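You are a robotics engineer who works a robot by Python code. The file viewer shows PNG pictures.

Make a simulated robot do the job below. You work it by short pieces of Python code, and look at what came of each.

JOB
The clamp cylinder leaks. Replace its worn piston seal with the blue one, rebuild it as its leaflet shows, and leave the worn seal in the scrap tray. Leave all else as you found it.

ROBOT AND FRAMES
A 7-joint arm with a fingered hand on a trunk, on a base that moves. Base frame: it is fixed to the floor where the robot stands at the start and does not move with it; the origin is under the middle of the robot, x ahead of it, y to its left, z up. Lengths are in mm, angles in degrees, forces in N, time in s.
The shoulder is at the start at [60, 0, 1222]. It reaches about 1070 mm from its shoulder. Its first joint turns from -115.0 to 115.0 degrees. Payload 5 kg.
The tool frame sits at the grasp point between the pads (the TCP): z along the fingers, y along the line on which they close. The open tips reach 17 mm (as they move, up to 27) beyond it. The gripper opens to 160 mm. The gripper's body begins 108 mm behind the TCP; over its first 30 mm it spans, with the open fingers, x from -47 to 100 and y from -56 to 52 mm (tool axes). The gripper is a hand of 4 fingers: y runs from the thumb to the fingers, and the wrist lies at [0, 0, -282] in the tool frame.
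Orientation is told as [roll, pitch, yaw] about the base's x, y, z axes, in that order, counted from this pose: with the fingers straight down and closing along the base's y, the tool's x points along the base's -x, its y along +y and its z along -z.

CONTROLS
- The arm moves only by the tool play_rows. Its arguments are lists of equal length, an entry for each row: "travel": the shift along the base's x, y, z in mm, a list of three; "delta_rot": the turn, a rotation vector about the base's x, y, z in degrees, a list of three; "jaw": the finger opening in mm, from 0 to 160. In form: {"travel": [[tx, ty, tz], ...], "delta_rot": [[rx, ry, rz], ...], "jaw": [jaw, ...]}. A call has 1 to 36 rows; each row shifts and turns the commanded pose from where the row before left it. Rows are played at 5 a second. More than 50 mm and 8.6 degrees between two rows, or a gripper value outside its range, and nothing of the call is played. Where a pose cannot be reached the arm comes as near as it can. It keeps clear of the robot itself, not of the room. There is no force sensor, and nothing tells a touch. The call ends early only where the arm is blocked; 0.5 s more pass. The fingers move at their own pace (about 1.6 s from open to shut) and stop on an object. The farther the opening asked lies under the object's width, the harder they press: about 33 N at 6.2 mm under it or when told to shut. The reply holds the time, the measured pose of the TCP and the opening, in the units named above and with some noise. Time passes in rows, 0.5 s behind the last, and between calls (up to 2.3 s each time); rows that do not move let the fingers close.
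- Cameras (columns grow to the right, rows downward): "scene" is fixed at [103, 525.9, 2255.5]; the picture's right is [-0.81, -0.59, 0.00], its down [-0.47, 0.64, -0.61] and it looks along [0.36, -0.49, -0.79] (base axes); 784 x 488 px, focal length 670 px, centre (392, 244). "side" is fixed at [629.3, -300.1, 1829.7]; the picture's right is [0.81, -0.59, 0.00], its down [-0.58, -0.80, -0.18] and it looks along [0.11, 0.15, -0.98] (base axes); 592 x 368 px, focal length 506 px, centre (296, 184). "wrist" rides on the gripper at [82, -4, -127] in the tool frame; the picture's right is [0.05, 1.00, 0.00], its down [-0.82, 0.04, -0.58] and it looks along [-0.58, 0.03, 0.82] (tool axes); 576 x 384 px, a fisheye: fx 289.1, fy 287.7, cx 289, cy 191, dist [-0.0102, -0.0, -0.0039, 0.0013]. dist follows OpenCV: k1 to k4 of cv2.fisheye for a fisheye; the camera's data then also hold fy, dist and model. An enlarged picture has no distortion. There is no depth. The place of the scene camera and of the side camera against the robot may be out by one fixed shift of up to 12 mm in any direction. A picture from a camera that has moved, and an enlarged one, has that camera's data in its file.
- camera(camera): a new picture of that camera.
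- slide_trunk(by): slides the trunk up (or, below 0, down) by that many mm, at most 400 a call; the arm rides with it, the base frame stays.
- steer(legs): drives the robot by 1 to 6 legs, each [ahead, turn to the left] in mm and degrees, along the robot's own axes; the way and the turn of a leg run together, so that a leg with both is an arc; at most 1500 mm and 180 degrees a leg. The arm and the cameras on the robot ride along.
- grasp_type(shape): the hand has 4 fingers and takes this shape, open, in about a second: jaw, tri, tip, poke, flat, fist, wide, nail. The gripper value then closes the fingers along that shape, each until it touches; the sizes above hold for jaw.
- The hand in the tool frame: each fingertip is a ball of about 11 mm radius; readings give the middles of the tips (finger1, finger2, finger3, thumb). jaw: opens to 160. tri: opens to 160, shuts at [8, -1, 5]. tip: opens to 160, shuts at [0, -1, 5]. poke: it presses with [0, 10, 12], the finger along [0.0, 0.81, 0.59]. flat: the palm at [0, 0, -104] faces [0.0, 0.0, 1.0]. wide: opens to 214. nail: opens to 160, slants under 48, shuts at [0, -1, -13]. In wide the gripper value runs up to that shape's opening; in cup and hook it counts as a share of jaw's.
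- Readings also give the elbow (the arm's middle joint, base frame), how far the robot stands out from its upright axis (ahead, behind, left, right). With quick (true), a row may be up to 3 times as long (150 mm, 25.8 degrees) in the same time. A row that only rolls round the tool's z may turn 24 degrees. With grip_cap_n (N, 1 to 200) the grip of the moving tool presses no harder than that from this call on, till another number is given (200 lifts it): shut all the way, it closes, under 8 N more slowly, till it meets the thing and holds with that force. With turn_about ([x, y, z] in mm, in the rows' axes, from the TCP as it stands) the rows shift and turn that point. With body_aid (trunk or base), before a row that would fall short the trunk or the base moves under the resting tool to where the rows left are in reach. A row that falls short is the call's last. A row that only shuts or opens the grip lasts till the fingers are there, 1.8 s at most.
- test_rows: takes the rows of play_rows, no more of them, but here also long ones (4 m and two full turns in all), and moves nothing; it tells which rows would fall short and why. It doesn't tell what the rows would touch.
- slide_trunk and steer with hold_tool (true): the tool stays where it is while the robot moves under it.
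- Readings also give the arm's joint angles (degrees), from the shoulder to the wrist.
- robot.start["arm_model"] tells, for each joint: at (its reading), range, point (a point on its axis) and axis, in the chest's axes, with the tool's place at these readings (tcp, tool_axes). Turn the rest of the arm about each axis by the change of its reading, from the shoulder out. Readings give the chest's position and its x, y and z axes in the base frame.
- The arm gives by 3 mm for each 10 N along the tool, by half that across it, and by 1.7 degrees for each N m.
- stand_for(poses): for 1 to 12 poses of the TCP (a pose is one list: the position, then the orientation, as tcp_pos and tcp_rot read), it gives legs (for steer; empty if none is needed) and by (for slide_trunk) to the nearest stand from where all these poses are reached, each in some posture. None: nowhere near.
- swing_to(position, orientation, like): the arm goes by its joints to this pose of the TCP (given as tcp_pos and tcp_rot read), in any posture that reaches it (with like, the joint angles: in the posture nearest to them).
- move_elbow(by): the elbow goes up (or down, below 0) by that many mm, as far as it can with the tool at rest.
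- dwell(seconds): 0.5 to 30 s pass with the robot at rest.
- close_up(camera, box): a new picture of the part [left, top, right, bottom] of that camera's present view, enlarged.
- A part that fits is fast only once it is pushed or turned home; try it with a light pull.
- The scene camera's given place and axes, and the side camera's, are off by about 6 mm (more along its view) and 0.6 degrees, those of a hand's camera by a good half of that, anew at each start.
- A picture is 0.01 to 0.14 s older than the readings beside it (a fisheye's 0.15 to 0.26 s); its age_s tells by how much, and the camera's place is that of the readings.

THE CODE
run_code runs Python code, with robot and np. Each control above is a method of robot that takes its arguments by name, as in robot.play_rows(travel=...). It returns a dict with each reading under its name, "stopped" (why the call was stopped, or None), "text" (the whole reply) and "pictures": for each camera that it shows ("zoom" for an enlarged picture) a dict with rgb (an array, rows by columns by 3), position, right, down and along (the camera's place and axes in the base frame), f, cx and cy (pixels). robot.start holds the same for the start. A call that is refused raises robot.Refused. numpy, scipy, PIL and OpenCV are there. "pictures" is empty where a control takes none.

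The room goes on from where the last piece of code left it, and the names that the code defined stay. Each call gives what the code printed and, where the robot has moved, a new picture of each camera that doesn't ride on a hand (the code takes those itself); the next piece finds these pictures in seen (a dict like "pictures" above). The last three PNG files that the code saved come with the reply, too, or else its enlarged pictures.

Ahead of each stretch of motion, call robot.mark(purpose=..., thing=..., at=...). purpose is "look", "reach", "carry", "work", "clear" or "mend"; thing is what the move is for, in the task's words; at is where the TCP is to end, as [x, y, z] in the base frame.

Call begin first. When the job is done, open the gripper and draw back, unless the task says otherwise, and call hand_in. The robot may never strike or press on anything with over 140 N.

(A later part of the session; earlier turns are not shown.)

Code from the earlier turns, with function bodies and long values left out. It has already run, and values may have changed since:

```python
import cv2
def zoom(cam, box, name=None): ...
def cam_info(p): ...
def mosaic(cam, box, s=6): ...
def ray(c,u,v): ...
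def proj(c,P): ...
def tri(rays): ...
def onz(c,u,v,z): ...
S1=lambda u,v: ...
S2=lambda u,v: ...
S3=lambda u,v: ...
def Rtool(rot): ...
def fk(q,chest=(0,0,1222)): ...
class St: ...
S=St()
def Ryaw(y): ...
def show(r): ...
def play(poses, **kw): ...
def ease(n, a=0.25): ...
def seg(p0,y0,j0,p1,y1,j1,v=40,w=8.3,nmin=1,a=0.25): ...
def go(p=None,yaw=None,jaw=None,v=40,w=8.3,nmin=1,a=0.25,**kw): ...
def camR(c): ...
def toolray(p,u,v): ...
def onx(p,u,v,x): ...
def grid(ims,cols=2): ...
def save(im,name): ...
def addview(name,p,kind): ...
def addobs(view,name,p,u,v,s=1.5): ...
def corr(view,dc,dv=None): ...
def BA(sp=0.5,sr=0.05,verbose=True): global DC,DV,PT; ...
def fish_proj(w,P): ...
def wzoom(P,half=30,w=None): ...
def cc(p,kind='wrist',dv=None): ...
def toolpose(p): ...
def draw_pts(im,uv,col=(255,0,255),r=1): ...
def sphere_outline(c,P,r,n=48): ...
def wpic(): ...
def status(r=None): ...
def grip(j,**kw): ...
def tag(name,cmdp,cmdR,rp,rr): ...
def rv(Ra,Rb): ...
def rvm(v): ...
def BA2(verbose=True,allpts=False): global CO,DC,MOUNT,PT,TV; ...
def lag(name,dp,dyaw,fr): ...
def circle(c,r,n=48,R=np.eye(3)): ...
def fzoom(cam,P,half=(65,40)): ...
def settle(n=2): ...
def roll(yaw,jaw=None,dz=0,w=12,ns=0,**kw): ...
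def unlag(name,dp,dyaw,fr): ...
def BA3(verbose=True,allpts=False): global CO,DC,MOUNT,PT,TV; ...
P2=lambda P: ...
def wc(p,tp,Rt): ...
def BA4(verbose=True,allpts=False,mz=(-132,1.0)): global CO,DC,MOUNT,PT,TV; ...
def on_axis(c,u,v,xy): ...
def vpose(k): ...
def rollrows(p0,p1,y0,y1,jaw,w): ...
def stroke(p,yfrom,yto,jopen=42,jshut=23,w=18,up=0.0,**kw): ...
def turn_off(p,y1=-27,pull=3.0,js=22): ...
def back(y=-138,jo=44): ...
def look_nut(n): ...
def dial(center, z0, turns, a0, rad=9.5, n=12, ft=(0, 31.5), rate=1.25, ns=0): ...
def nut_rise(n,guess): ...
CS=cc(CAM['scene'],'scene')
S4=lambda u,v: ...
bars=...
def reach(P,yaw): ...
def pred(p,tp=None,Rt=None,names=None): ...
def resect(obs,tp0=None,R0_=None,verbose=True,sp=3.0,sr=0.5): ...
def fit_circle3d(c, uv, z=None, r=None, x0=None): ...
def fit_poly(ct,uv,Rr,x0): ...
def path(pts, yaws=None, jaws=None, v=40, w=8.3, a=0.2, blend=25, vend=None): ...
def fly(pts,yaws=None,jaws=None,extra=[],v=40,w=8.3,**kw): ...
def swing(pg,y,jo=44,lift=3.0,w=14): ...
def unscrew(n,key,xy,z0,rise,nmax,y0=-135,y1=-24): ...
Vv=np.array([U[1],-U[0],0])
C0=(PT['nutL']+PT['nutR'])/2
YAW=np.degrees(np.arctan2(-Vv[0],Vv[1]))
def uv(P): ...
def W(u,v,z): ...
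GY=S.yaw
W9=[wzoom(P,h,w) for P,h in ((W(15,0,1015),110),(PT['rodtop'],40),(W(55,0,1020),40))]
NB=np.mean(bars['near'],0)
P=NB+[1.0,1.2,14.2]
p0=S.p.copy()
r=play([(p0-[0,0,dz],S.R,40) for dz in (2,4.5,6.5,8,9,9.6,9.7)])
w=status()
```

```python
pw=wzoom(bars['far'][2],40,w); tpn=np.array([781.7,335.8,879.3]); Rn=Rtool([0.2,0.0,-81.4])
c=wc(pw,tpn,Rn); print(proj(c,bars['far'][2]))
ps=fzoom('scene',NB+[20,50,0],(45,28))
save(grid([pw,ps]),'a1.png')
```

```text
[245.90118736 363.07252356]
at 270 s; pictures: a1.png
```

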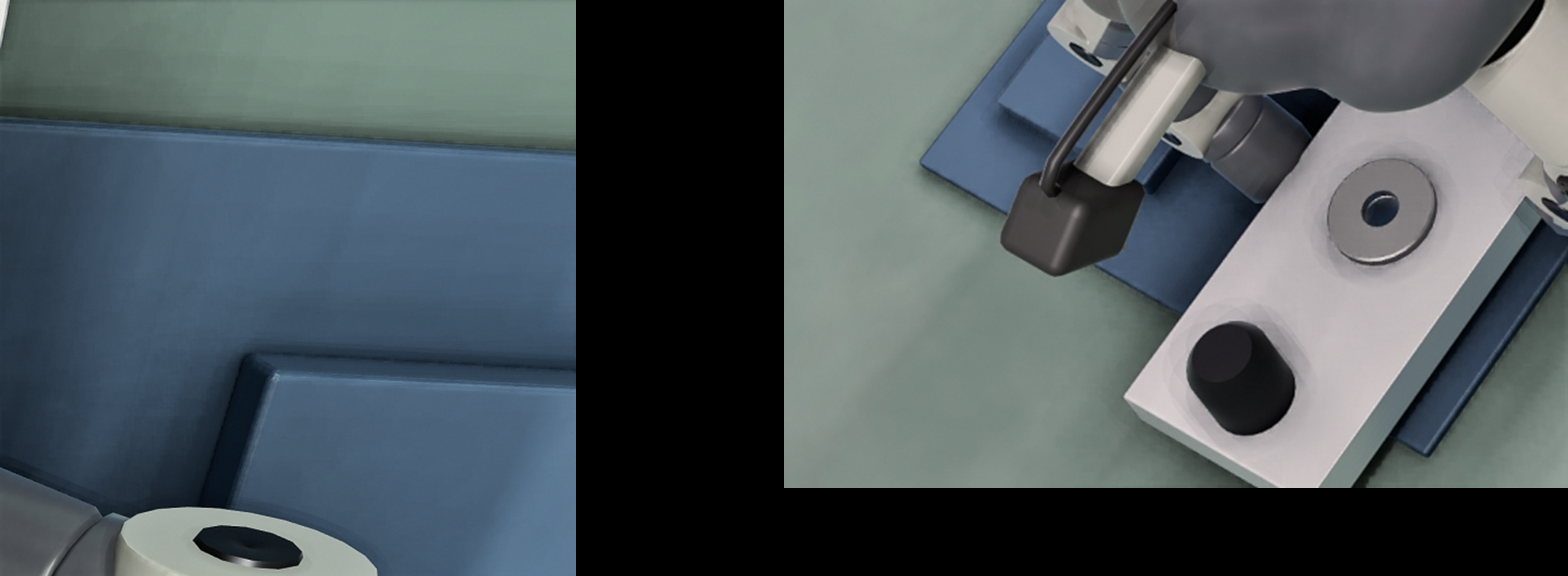

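```python
P,e=tri([ray(c,277,377),ray(CS,*S4(229,403))]); print('top',P.round(1),np.round(e,2))
print('foot',on_axis(c,244,355,P+[-0.7,0.7,0]).round(1))
for z in (853,854,855,856): print(z,uv(onz(c,300,136,z)).round(1),uv(onz(CS,*S4(420,587),z)).round(1),uv(onz(CS,*S4(70,387),z)).round(1))
```

```text
top [836.5 394.4 866.4] [1.67 1.67]
foot [835.8 395.  863.2]
853 [418.9 216.8 853. ] [419.2 114.8 853. ] [419.9 274.2 853. ]
854 [419.  216.3 854. ] [419.4 114.4 854. ] [420.1 273.7 854. ]
855 [419.1 215.9 855. ] [419.5 114.  855. ] [420.2 273.1 855. ]
856 [419.2 215.4 856. ] [419.7 113.6 856. ] [420.4 272.6 856. ]
at 270 s; pictures: none, as the robot has not moved
```

```python
robot.mark(purpose='clear',thing='top plate on its rest',at=[780,330,930])
p1=S.p+[0,0,4.6]
r=play([(S.p+[0,0,2.5],S.R,40),(p1,S.R,40),(p1,S.R,70)],grip_cap_n=20); show(r); PLATE_SET=(S.p.copy(),S.yaw,r['tcp_pos'])
w=status(); PLW=wzoom(S.p-[0,0,5],150,w)
save(grid([PLW,fzoom('scene',NB+[0,0,15],(65,40))]),'a1.png')
```

```text
t 271.9 pos [779.5, 336.8, 877.5] rot [0.0, 0.0, -81.4] gap 69.1 stopped None
  cmd [780.9 337.  878.2] -80.9 tips [[30.3, 45.8, 6.0], [0.0, 44.8, 6.1], [-30.1, 44.6, 4.9], [-0.4, -47.0, 4.2]] q [-9.0, 58.4, 35.4, 86.5, -56.3, 56.8, 35.8] chest [199.1, 0.8, 1222.8]
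  cam-derived tcp [781.2 334.9 879.2] rot [  0.14  -0.15 -81.38] minus cmd [ 0.3 -2.1  1. ]
at 272 s; pictures: scene, side, a1.png
```

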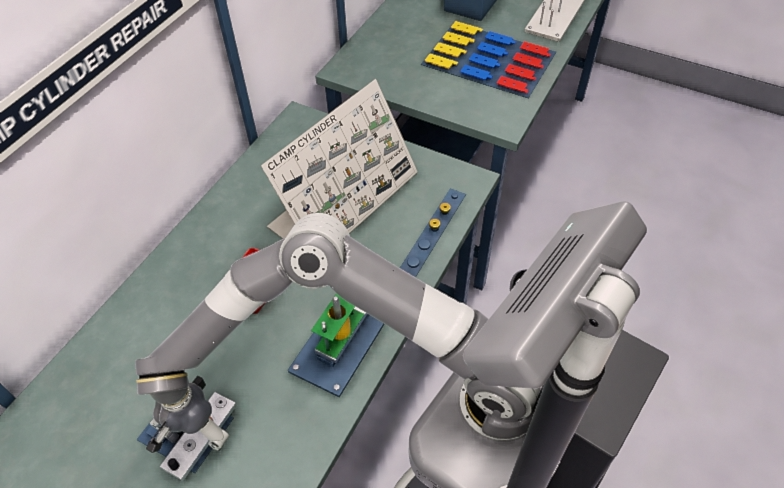

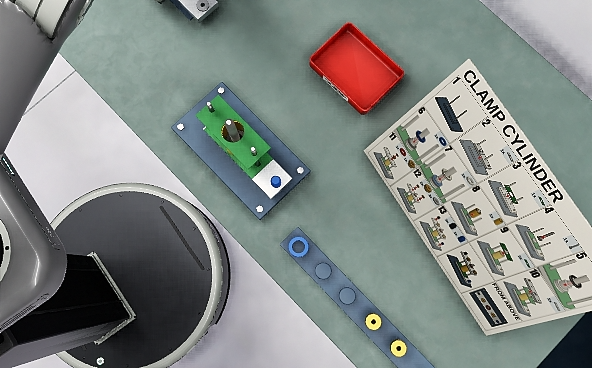

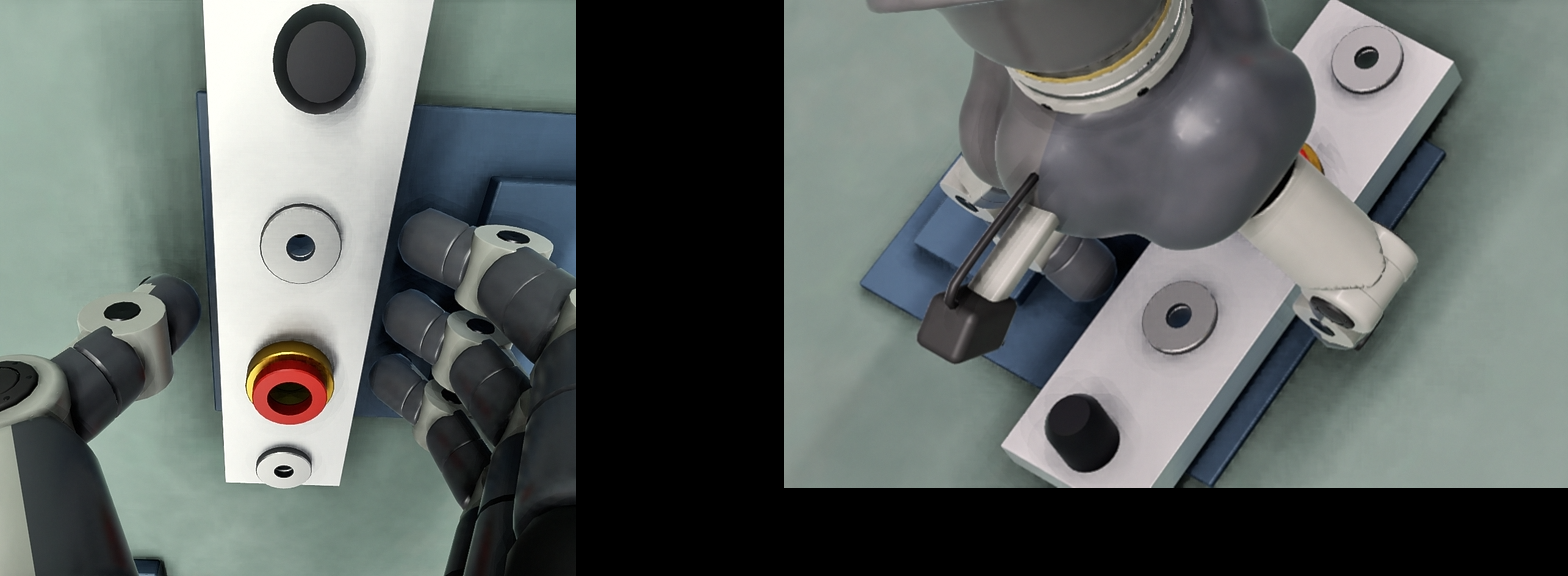

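```python
robot.mark(purpose='clear',thing='top plate on its rest',at=[745,210,1020])
r=fly([S.p+[0,0,50],[745,210,1020]],[GY,GY],[70,72],v=[22,45],grip_cap_n=200)
robot.mark(purpose='reach',thing='barrel of the cylinder',at=W(0,0,951).round().tolist())
r=robot.grasp_type(shape='tip'); S.jaw=160
SD=fzoom('side',W(0,0,980),(49,30)); SN=fzoom('scene',W(0,0,980),(55,34))
OFFC=np.array([1.3,1.6,0.2])
G=W(0,0,951)+OFFC
r=fly([G+[8,60,120],G+[0,0,85],G+[0,0,40],G+[0,0,1]],[GY]*4,[100,74,74,74],v=[45,35,25,10],extra=[(G+[0,0,0.1],Ryaw(GY),74),(G,Ryaw(GY),74)])
w=status()
W10=[wzoom(P,h,w) for P,h in ((W(10,0,975),110),(PT['rodtop'],40),(PT['tieL'],45),(PT['tieR'],40),(PT['boltNL'],30),(PT['boltFL'],30))]
for p in W10: print(pred(p,names=['rodtop','tieL','tieR','boltNL','boltFL','boltNR','boltFR']))
save(grid(W10,3),'a1.png'); save(grid([fzoom('scene',W(0,0,960),(65,40)),SD]),'a2.png')
```

```text
t 274.0 pos [743.7, 208.5, 1018.5] rot [0.1, 0.0, -81.4] gap 71.2 stopped None
  cmd [ 745.  210. 1020.] -80.9 tips [[30.3, 45.8, 6.0], [0.5, 46.0, 5.9], [-30.3, 45.3, 6.3], [0.2, -48.4, 4.5]] q [11.4, 35.5, 43.9, 106.1, -47.2, 59.6, 23.1] chest [199.0, 0.8, 1223.2]
t 278.4 pos [686.4, -31.7, 951.3] rot [0.0, 0.0, -81.4] gap 73.6 stopped None
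  cmd [686.9 -31.4 951.2] -80.9 tips [[29.4, 124.8, -14.6], [0.1, 47.2, 6.0], [-30.2, 126.1, -14.8], [0.4, -48.7, 4.0]] q [38.6, 30.8, 38.7, 125.6, -44.8, 40.0, 6.7] chest [200.3, 0.3, 1223.7]
  cam-derived tcp [687.2 -32.6 952.5] rot [  0.1   -0.15 -81.32] minus cmd [ 0.3 -1.2  1.3]
{'boltFR': [407.0, 397.0], 'boltNR': [152.0, 386.0], 'tieL': [325.0, 181.0]}
{'rodtop': [319.0, 247.0], 'tieR': [287.0, 296.0]}
{'tieL': [330.0, 363.0]}
{'rodtop': [337.0, 204.0], 'tieR': [306.0, 252.0]}
{}
{}
at 278 s; pictures: scene, side, a1.png, a2.png
```

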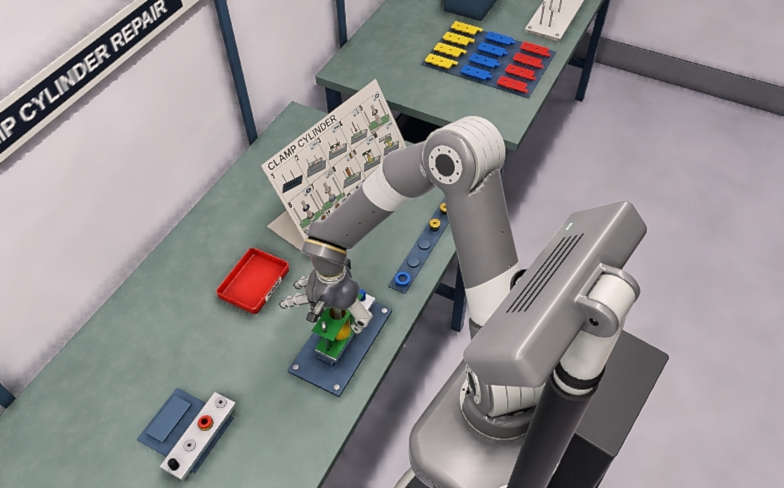

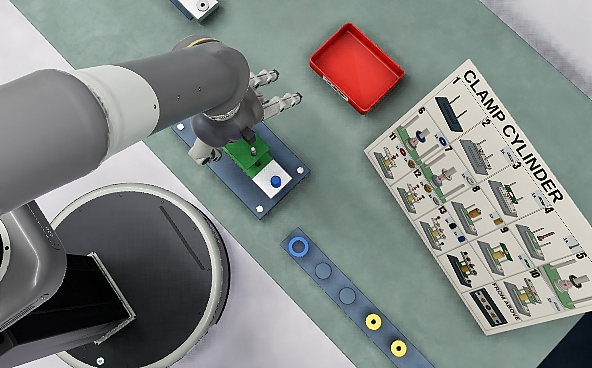

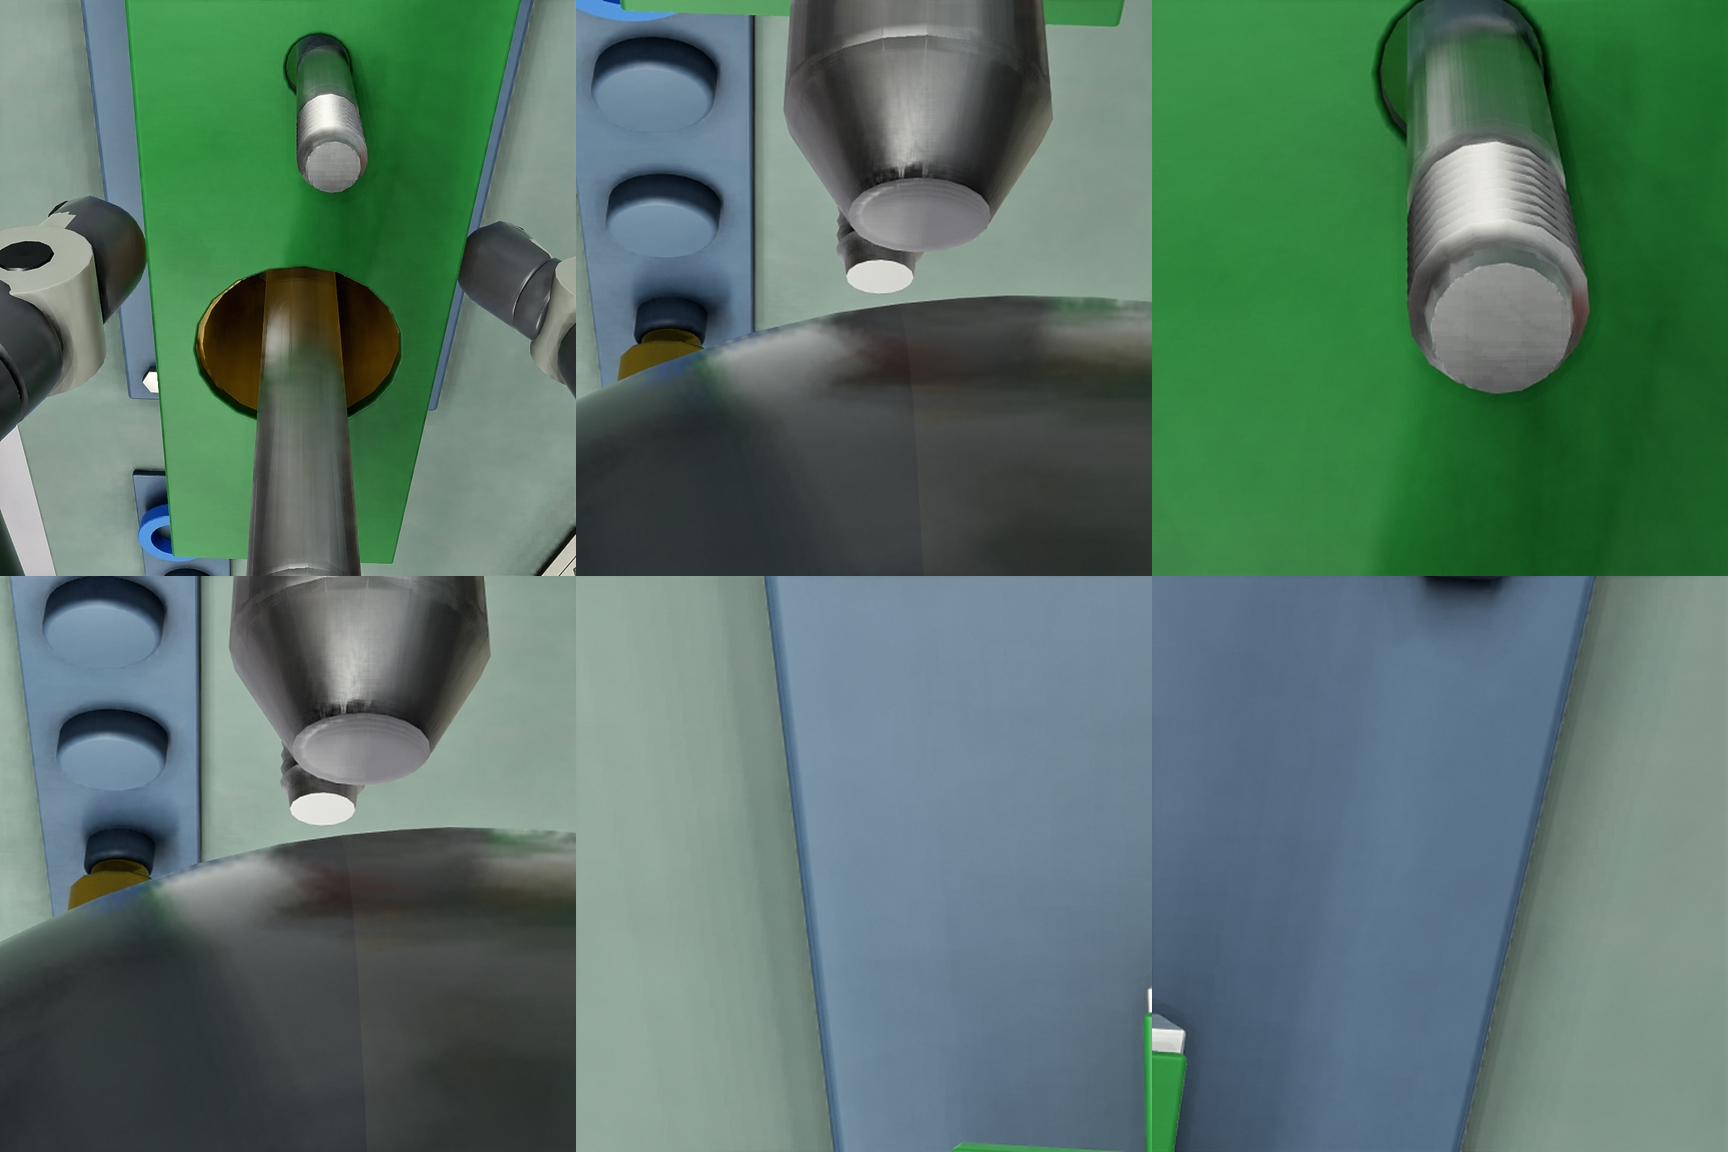

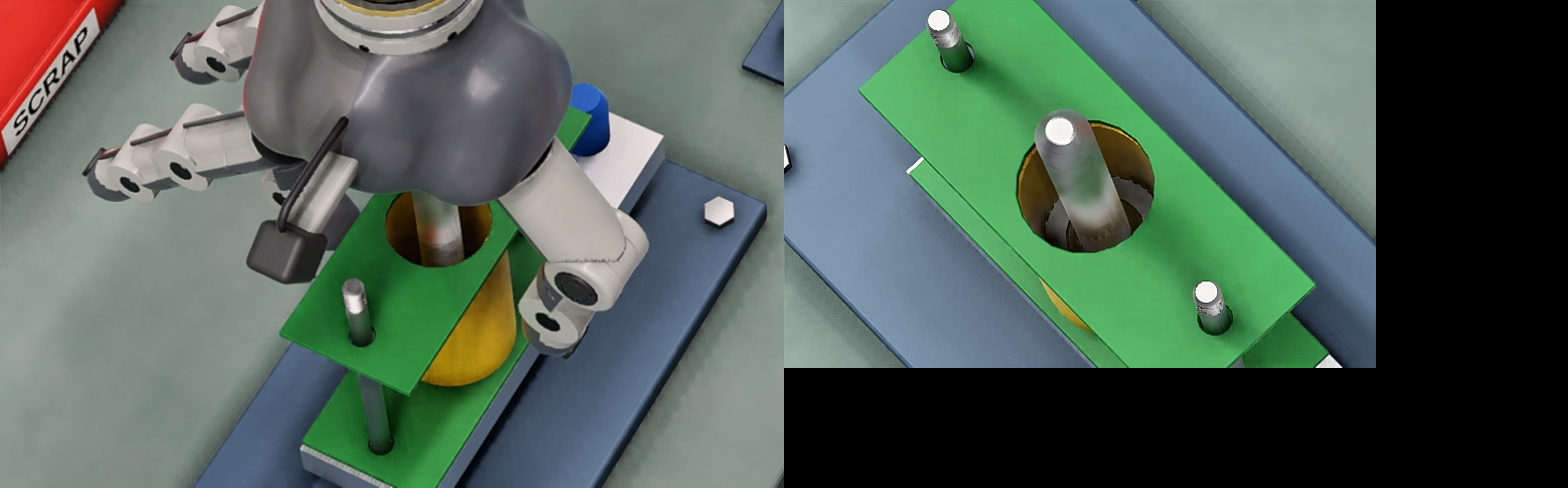

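```python
tp,Rt=resect([(W10[2],'tieL',349,328),(W10[3],'tieR',322,232),(W10[3],'rodtop',361,173),(W10[1],'ped1',80,93),(W10[1],'ped2',88,225)])
print(uv(tp), rv(Rt,Ryaw(YAW)))
c=wc(W10[0],tp,Rt)
for nm,uvs,z in (('big',[(194,344),(402,340),(302,267),(235,406),(375,403),(225,290),(370,287)],984.4),('tie hole',[(284,62),(352,58),(318,33),(296,90),(293,42)],984.4)):
    x,e=fit_circle3d(c,uvs,z=z,x0=[*C0[:2],15]); print(nm,uv(np.array([x[0],x[1],z])).round(2),x[2].round(2),e.round(2))
print([uv(onz(c,*a,984.4)).round(1) for a in [(128,5),(172,557),(393,562),(520,5)]])
cs=cc(SD,'side'); print('side rodtop',uv(onz(cs,1059-784,130,1039.45)),'tieL',uv(onz(cs,939-784,20,1016.1)),'tieR',uv(onz(cs,1206-784,292,1016.1)))
```

```text
true-cmd [-1.07 -1.49  1.18 -0.14  0.08 -0.36] res [ 0.3  0.   0.6 -0.2 -0.9  0.1 -0.6  0.6  0.3 -0.4]
[  0.07047867   0.23934903 952.38442532] [-0.13622905  0.08376095  0.03880365]
big [  2.43  -0.67 984.4 ] 19.72 0.54
tie hole [ 56.52  -1.01 984.4 ] 4.88 0.23
[array([ 63.4, -27.9, 984.4]), array([-64.5, -28.5, 984.4]), array([-63.5,  26.2, 984.4]), array([ 66.4,  26.2, 984.4])]
side rodtop [   0.54197315   -0.15432663 1039.45      ] tieL [  55.29894741    0.14592281 1016.1       ] tieR [ -54.72998044    0.16023874 1016.1       ]
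at 278 s; pictures: none, as the robot has not moved
```

```python
robot.mark(purpose='reach',thing='barrel of the cylinder',at=W(0,0,951).round().tolist())
p1=S.p-0.5*Vv
r=play([(p1,S.R,56),(p1,S.R,30),(p1,S.R,30)],grip_cap_n=22); show(r); BG=(S.p.copy(),S.yaw)
save(grid([wzoom(W(10,0,975),110),fzoom('scene',W(0,0,960),(65,40))]),'a1.png')
assert 38<r['finger_gap']<52
robot.mark(purpose='carry',thing='barrel with its gasket to the bench',at=W(190,10,905).round().tolist())
r=play([(p1+[0,0,dz],S.R,30) for dz in (1.5,4,8,13,18,22,24,24.1)]); show(r)
save(grid([wzoom(W(10,0,1000),110),fzoom('scene',W(0,0,960),(65,40))]),'a2.png')
```

```text
t 280.5 pos [686.4, -31.6, 950.9] rot [0.1, 0.0, -81.4] gap 44.5 stopped None
  cmd [686.4 -31.5 951.2] -80.9 tips [[29.7, 107.4, -1.1], [0.6, 31.0, 5.8], [-29.7, 106.7, 0.2], [-0.1, -34.7, 2.7]] q [38.6, 30.8, 38.7, 125.6, -44.8, 39.9, 6.8] chest [200.4, 0.3, 1223.7]
t 282.5 pos [685.5, -32.9, 974.8] rot [0.1, 0.0, -81.4] gap 44.5 stopped None
  cmd [686.4 -31.5 975.3] -80.9 tips [[29.8, 95.2, 3.4], [0.6, 31.0, 5.8], [-29.7, 106.7, 0.2], [-0.1, -34.7, 2.7]] q [41.0, 27.9, 41.3, 125.4, -42.0, 43.0, 2.8] chest [200.4, 0.3, 1223.7]
at 283 s; pictures: scene, side, a1.png, a2.png
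```

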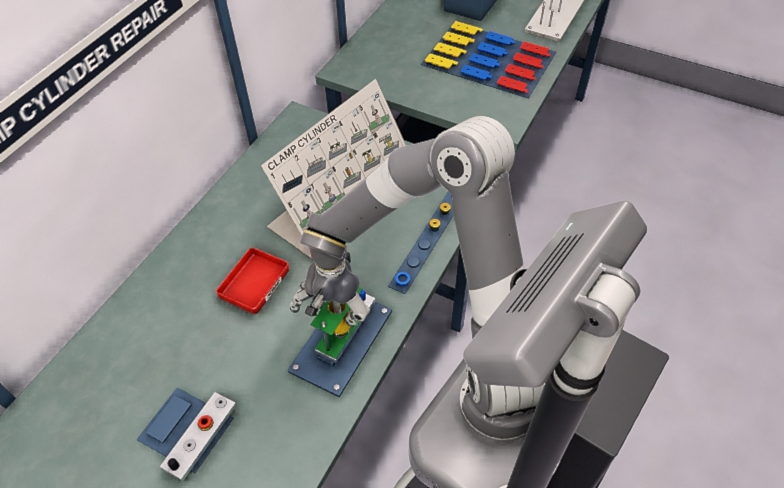

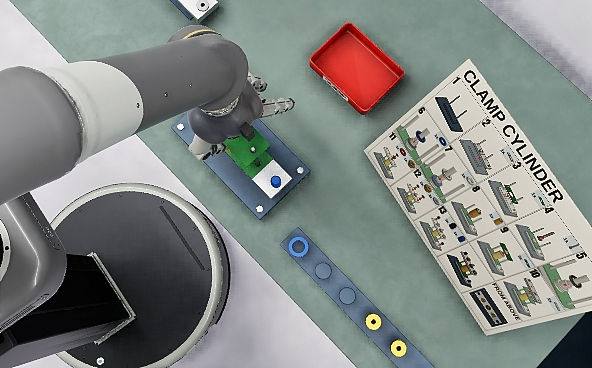

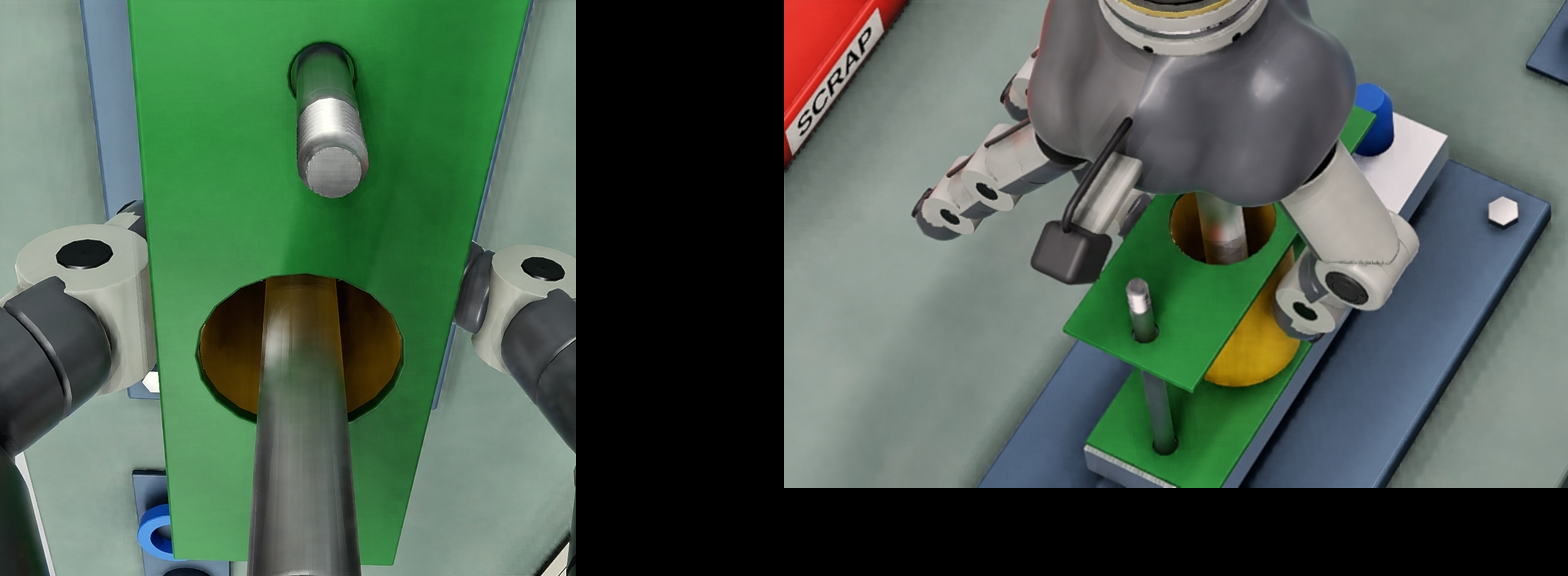

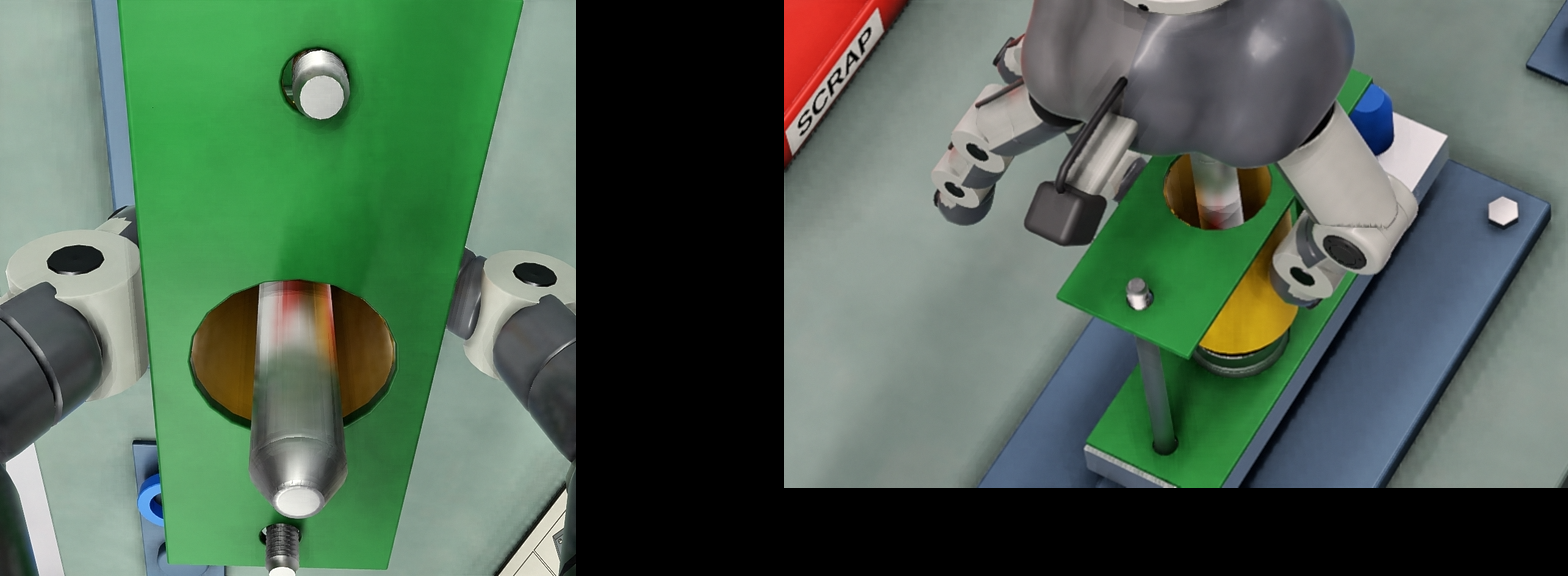

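```python
p0=BG[0]
r=fly([p0+[0,0,50],p0+[0,0,156]],v=[6,18],extra=[(p0+[0,0,156.1],S.R,30)]); w=status()
save(grid([wzoom(S.p+[0,0,25],120,w),fzoom('scene',W(0,0,1030),(65,40))]),'a1.png')
save(grid([fzoom('scene',W(0,0,925),(33,20)),fzoom('side',W(0,0,925),(33,20))]),'a2.png')
```

```text
t 285.5 pos [686.2, -32.4, 1107.4] rot [0.1, 0.0, -81.3] gap 44.3 stopped None
  cmd [ 686.4  -31.5 1107.3] -80.9 tips [[29.8, 95.2, 3.4], [0.6, 31.0, 5.8], [-29.7, 106.7, 0.2], [-0.5, -33.5, 3.2]] q [52.8, 12.3, 52.6, 120.0, -29.0, 62.0, -18.6] chest [200.3, 0.4, 1223.3]
  cam-derived tcp [ 685.6  -34.2 1110. ] rot [  0.1   -0.17 -81.34] minus cmd [-0.8 -2.6  2.7]
at 285 s; pictures: scene, side, a1.png, a2.png
```

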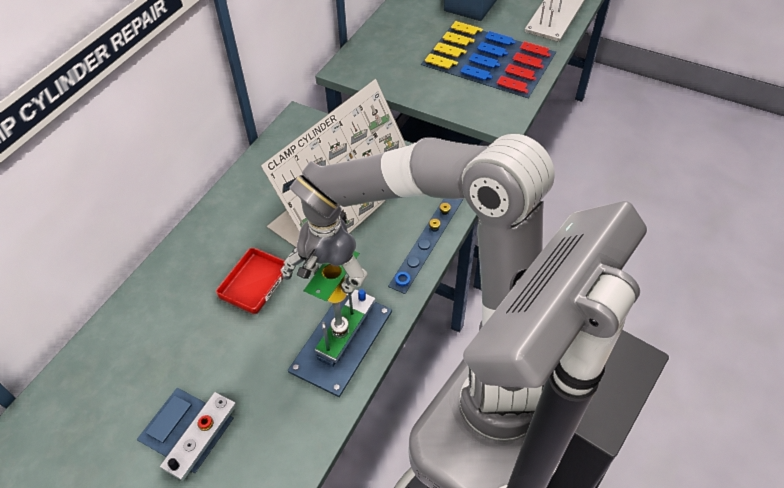

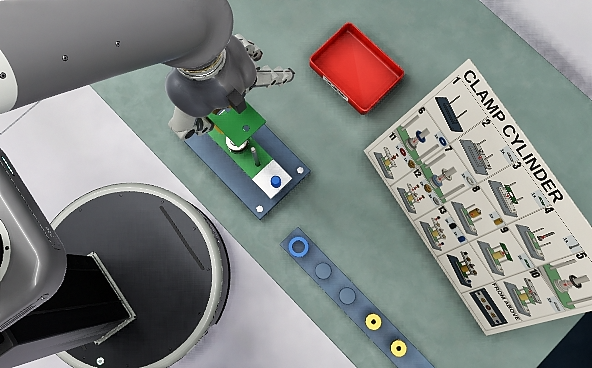

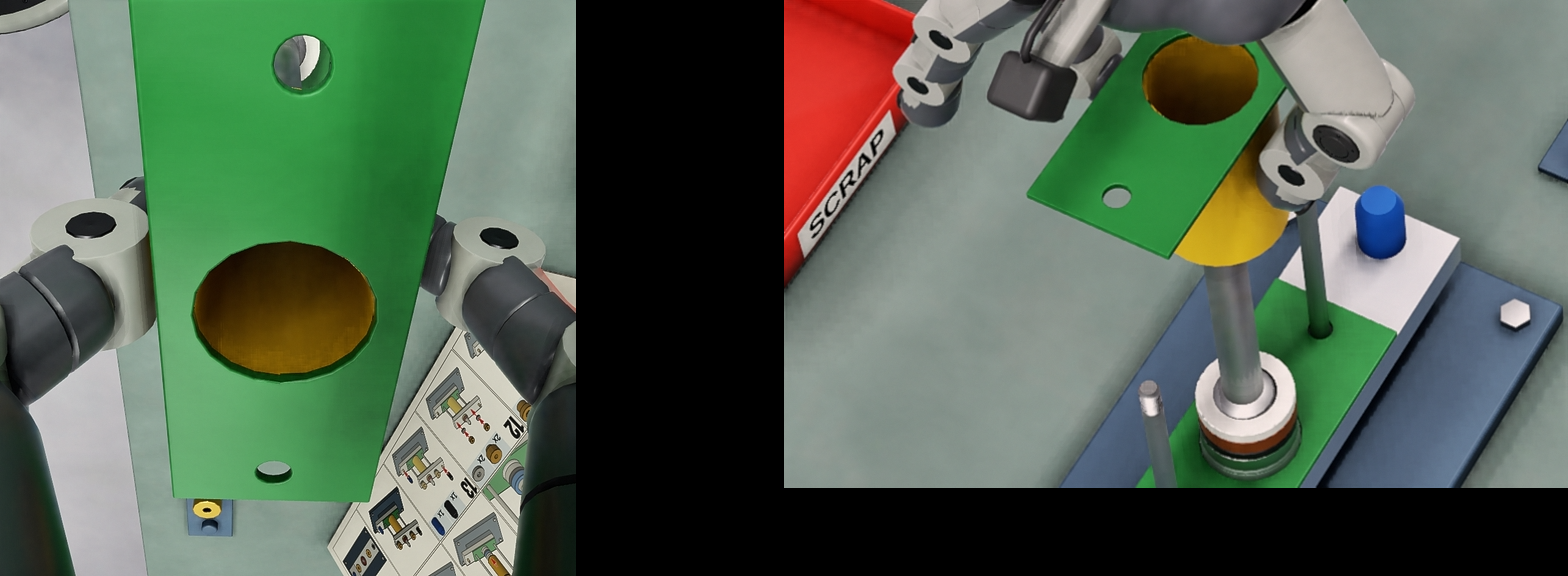

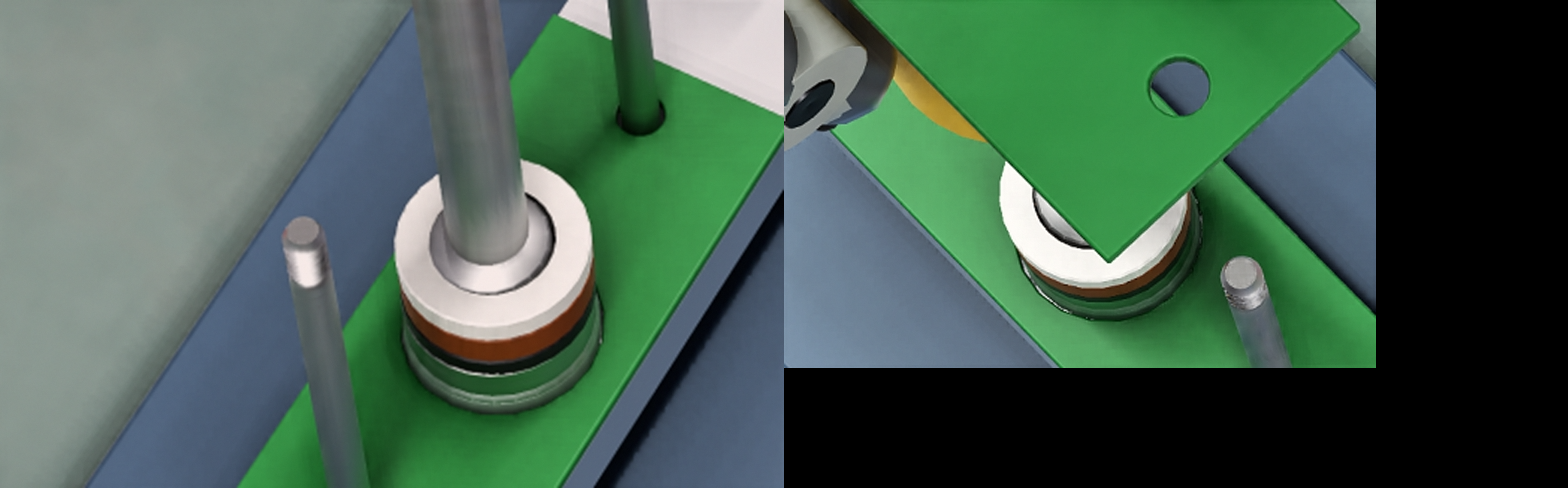

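```python
BREF=dict(p=S.p.copy(),yaw=S.yaw,scene=fzoom('scene',W(0,0,1085),(45,28)),side=fzoom('side',W(0,0,1100),(49,30)),wrist=wzoom(S.p+[0,0,25],120,w))
RING0=fzoom('scene',W(0,0,925),(33,20))
robot.mark(purpose='carry',thing='barrel with its gasket to the bench',at=W(190,10,905).round().tolist())
BP=W(195,10,905.3)+OFFC
r=fly([W(60,3,1105)+OFFC,W(160,10,1040)+OFFC,BP+[0,0,70],BP+[0,0,22],BP+[0,0,3]],v=[25,30,30,25,6],extra=[(BP+[0,0,1],S.R,30),(BP+[0,0,-0.6],S.R,30),(BP+[0,0,-1.5],S.R,30),(BP+[0,0,-1.6],S.R,30)]); w=status()
save(grid([wzoom(S.p+[0,0,25],120,w),fzoom('scene',BP,(65,40))]),'a1.png'); save(grid([BREF['scene'],BREF['side']]),'a2.png')
```

```text
t 289.8 pos [666.3, 161.3, 903.3] rot [0.0, 0.0, -81.4] gap 43.7 stopped None
  cmd [667.4 162.8 903.9] -80.9 tips [[29.8, 95.2, 3.4], [0.6, 31.0, 5.8], [-29.7, 106.7, 0.2], [-0.5, -33.5, 3.2]] q [9.8, 38.4, 35.7, 123.6, -53.6, 36.4, 41.5] chest [200.5, 0.5, 1224.0]
  cam-derived tcp [666.2 160.9 904.6] rot [  0.09  -0.03 -81.37] minus cmd [-1.2 -1.9  0.7]
at 290 s; pictures: scene, side, a1.png, a2.png
```

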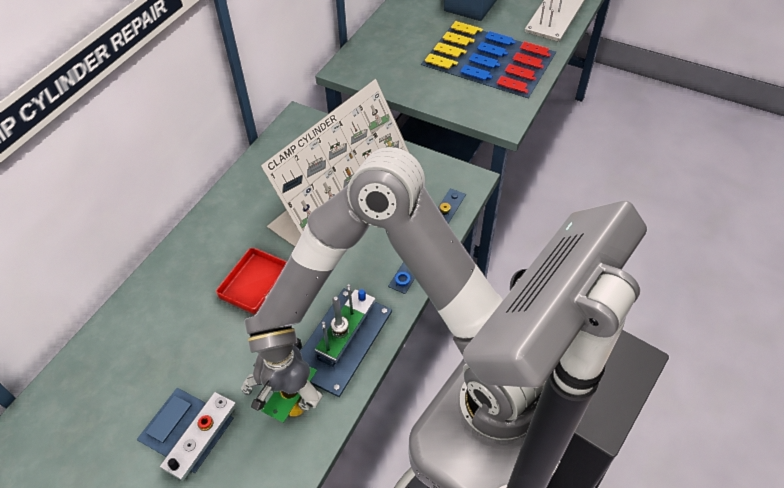

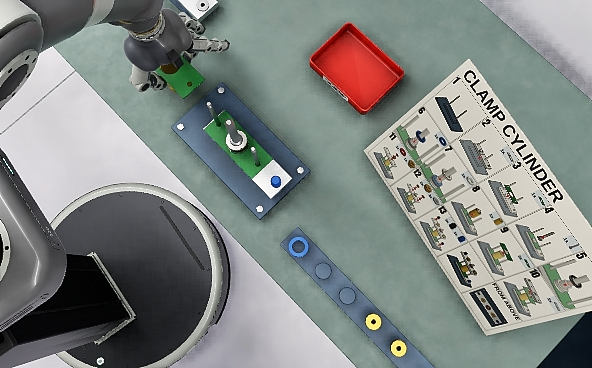

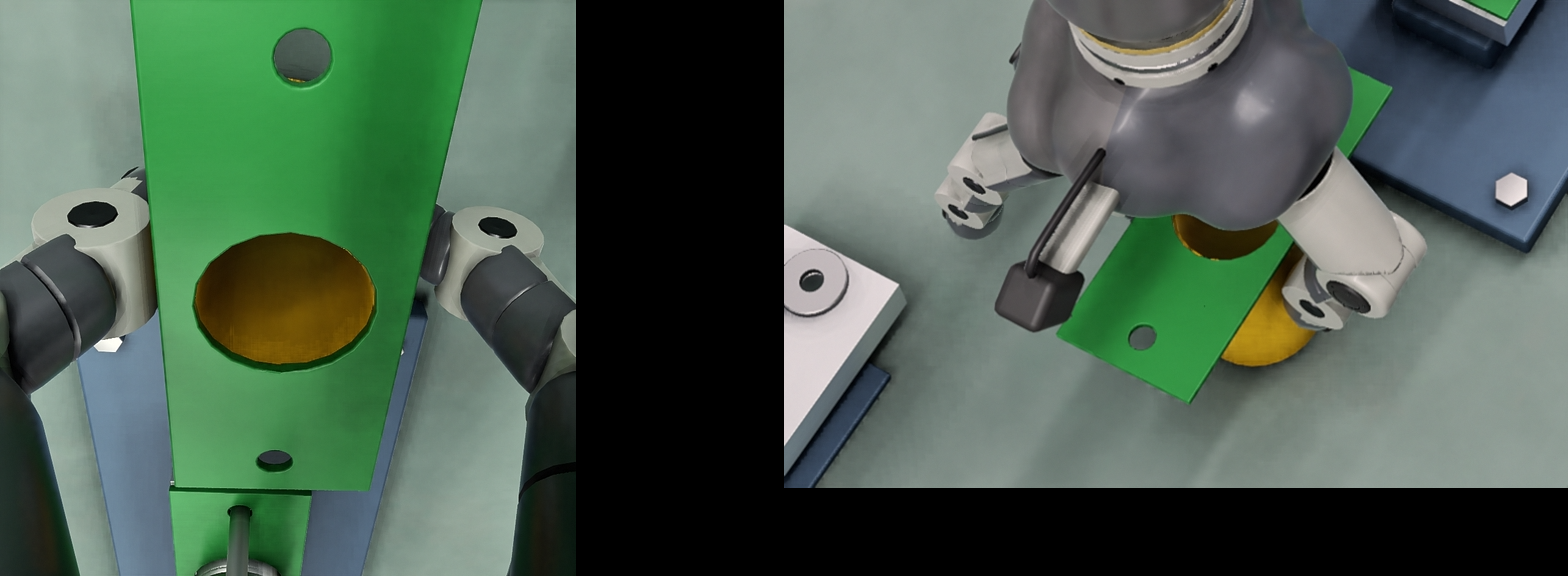

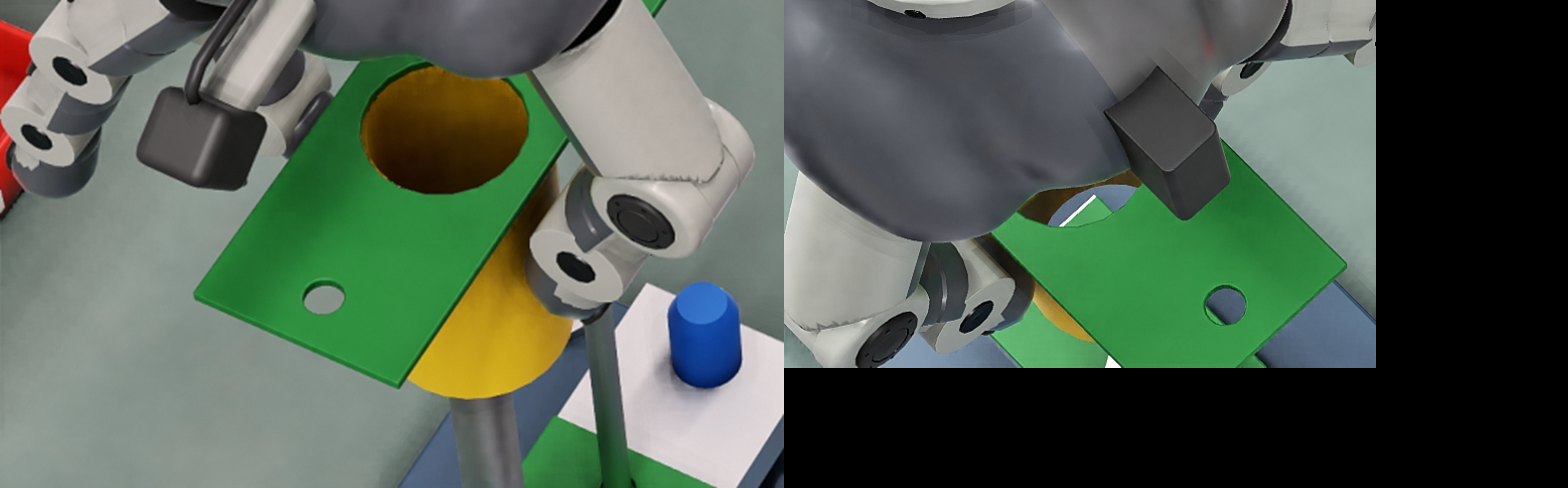

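```python
a=fzoom('scene',BP,(33,20))
p0=S.p.copy(); r=play([(p0-[0,0,1.2],S.R,30),(p0-[0,0,2.4],S.R,30),(p0-[0,0,2.5],S.R,30)]); show(r); w=status()
b=fzoom('scene',BP,(33,20)); save(grid([a,b]),'a1.png')
```

```text
t 290.4 pos [666.0, 161.5, 901.9] rot [0.1, 0.0, -81.4] gap 43.7 stopped None
  cmd [667.4 162.8 901.4] -80.9 tips [[29.8, 95.2, 3.4], [0.6, 31.0, 5.8], [-29.7, 106.7, 0.2], [-0.5, -33.5, 3.2]] q [9.6, 38.6, 35.5, 123.5, -53.7, 36.2, 41.7] chest [200.2, 0.4, 1224.1]
  cam-derived tcp [666.8 160.5 903.6] rot [  0.12  -0.14 -81.39] minus cmd [-0.6 -2.3  2.2]
at 290 s; pictures: scene, side, a1.png
```

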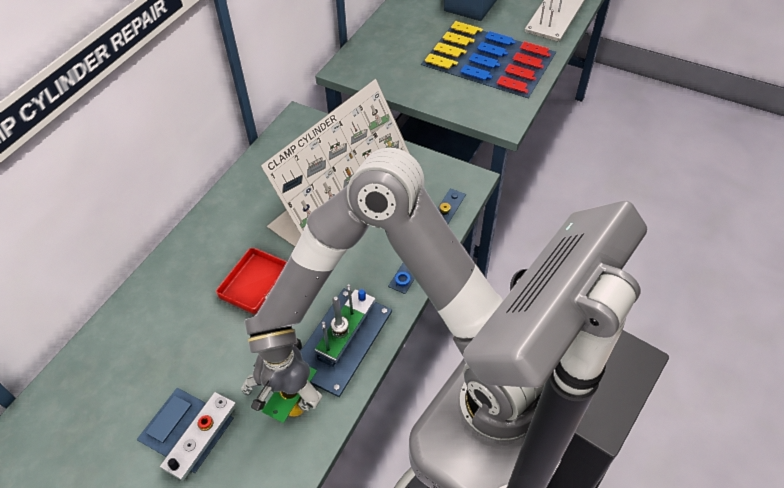

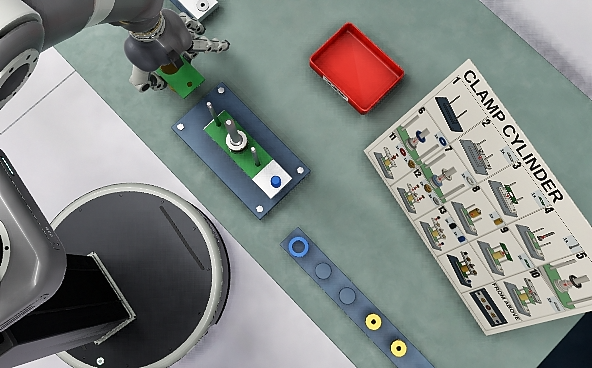

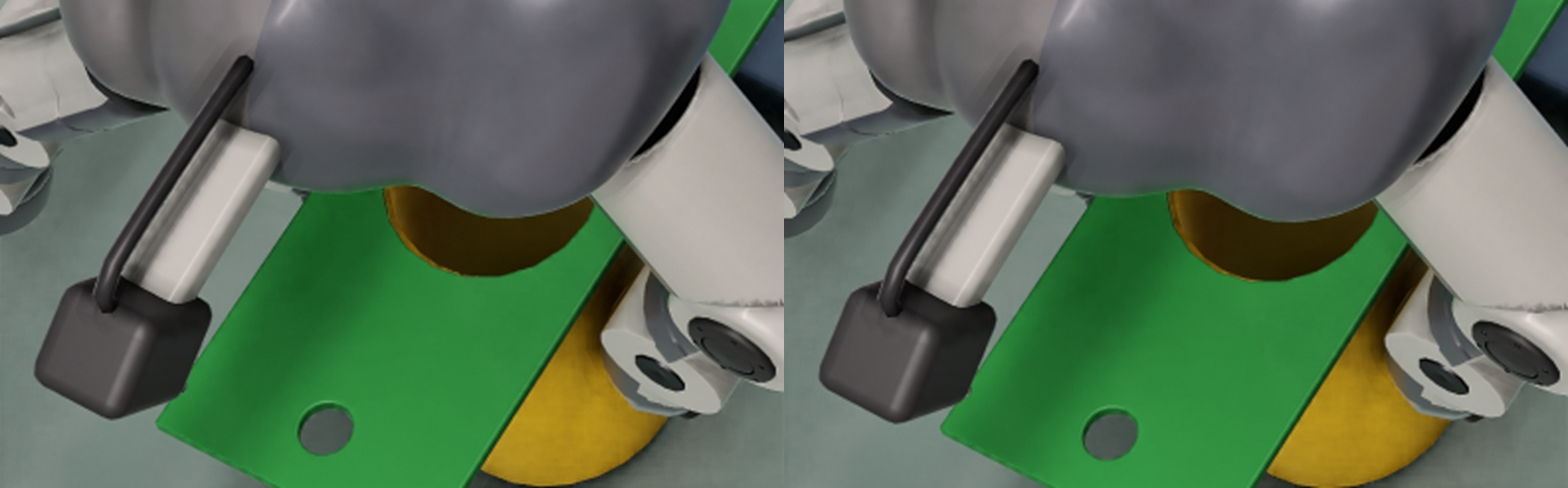

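```python
robot.mark(purpose='clear',thing='barrel on the bench',at=W(195,10,1000).round().tolist())
BSET=(S.p+[0,0,1.0],S.yaw)
r=play([(S.p+[0,0,0.8],S.R,30),(S.p+[0,0,0.8],S.R,74)],grip_cap_n=22); show(r)
save(grid([wzoom(S.p+[0,0,25],120),fzoom('scene',BP,(65,40))]),'a1.png')
RS=fzoom('side',W(0,0,930),(25,16)); 
big=lambda p,k=2: cv2.resize(p['rgb'],None,fx=k,fy=k,interpolation=cv2.INTER_CUBIC)
save(big(RS),'a2.png'); save(big(RING0)[250:900,650:1350],'a3.png')
```

```text
t 292.3 pos [666.0, 161.4, 901.9] rot [0.0, 0.0, -81.4] gap 73.0 stopped None
  cmd [667.4 162.8 902.2] -80.9 tips [[29.2, 122.2, -13.6], [0.0, 46.8, 6.4], [-29.2, 120.8, -10.7], [0.2, -49.1, 4.2]] q [9.7, 38.5, 35.5, 123.5, -53.7, 36.3, 41.7] chest [200.2, 0.4, 1224.0]
at 292 s; pictures: scene, side, a1.png, a2.png, a3.png
```

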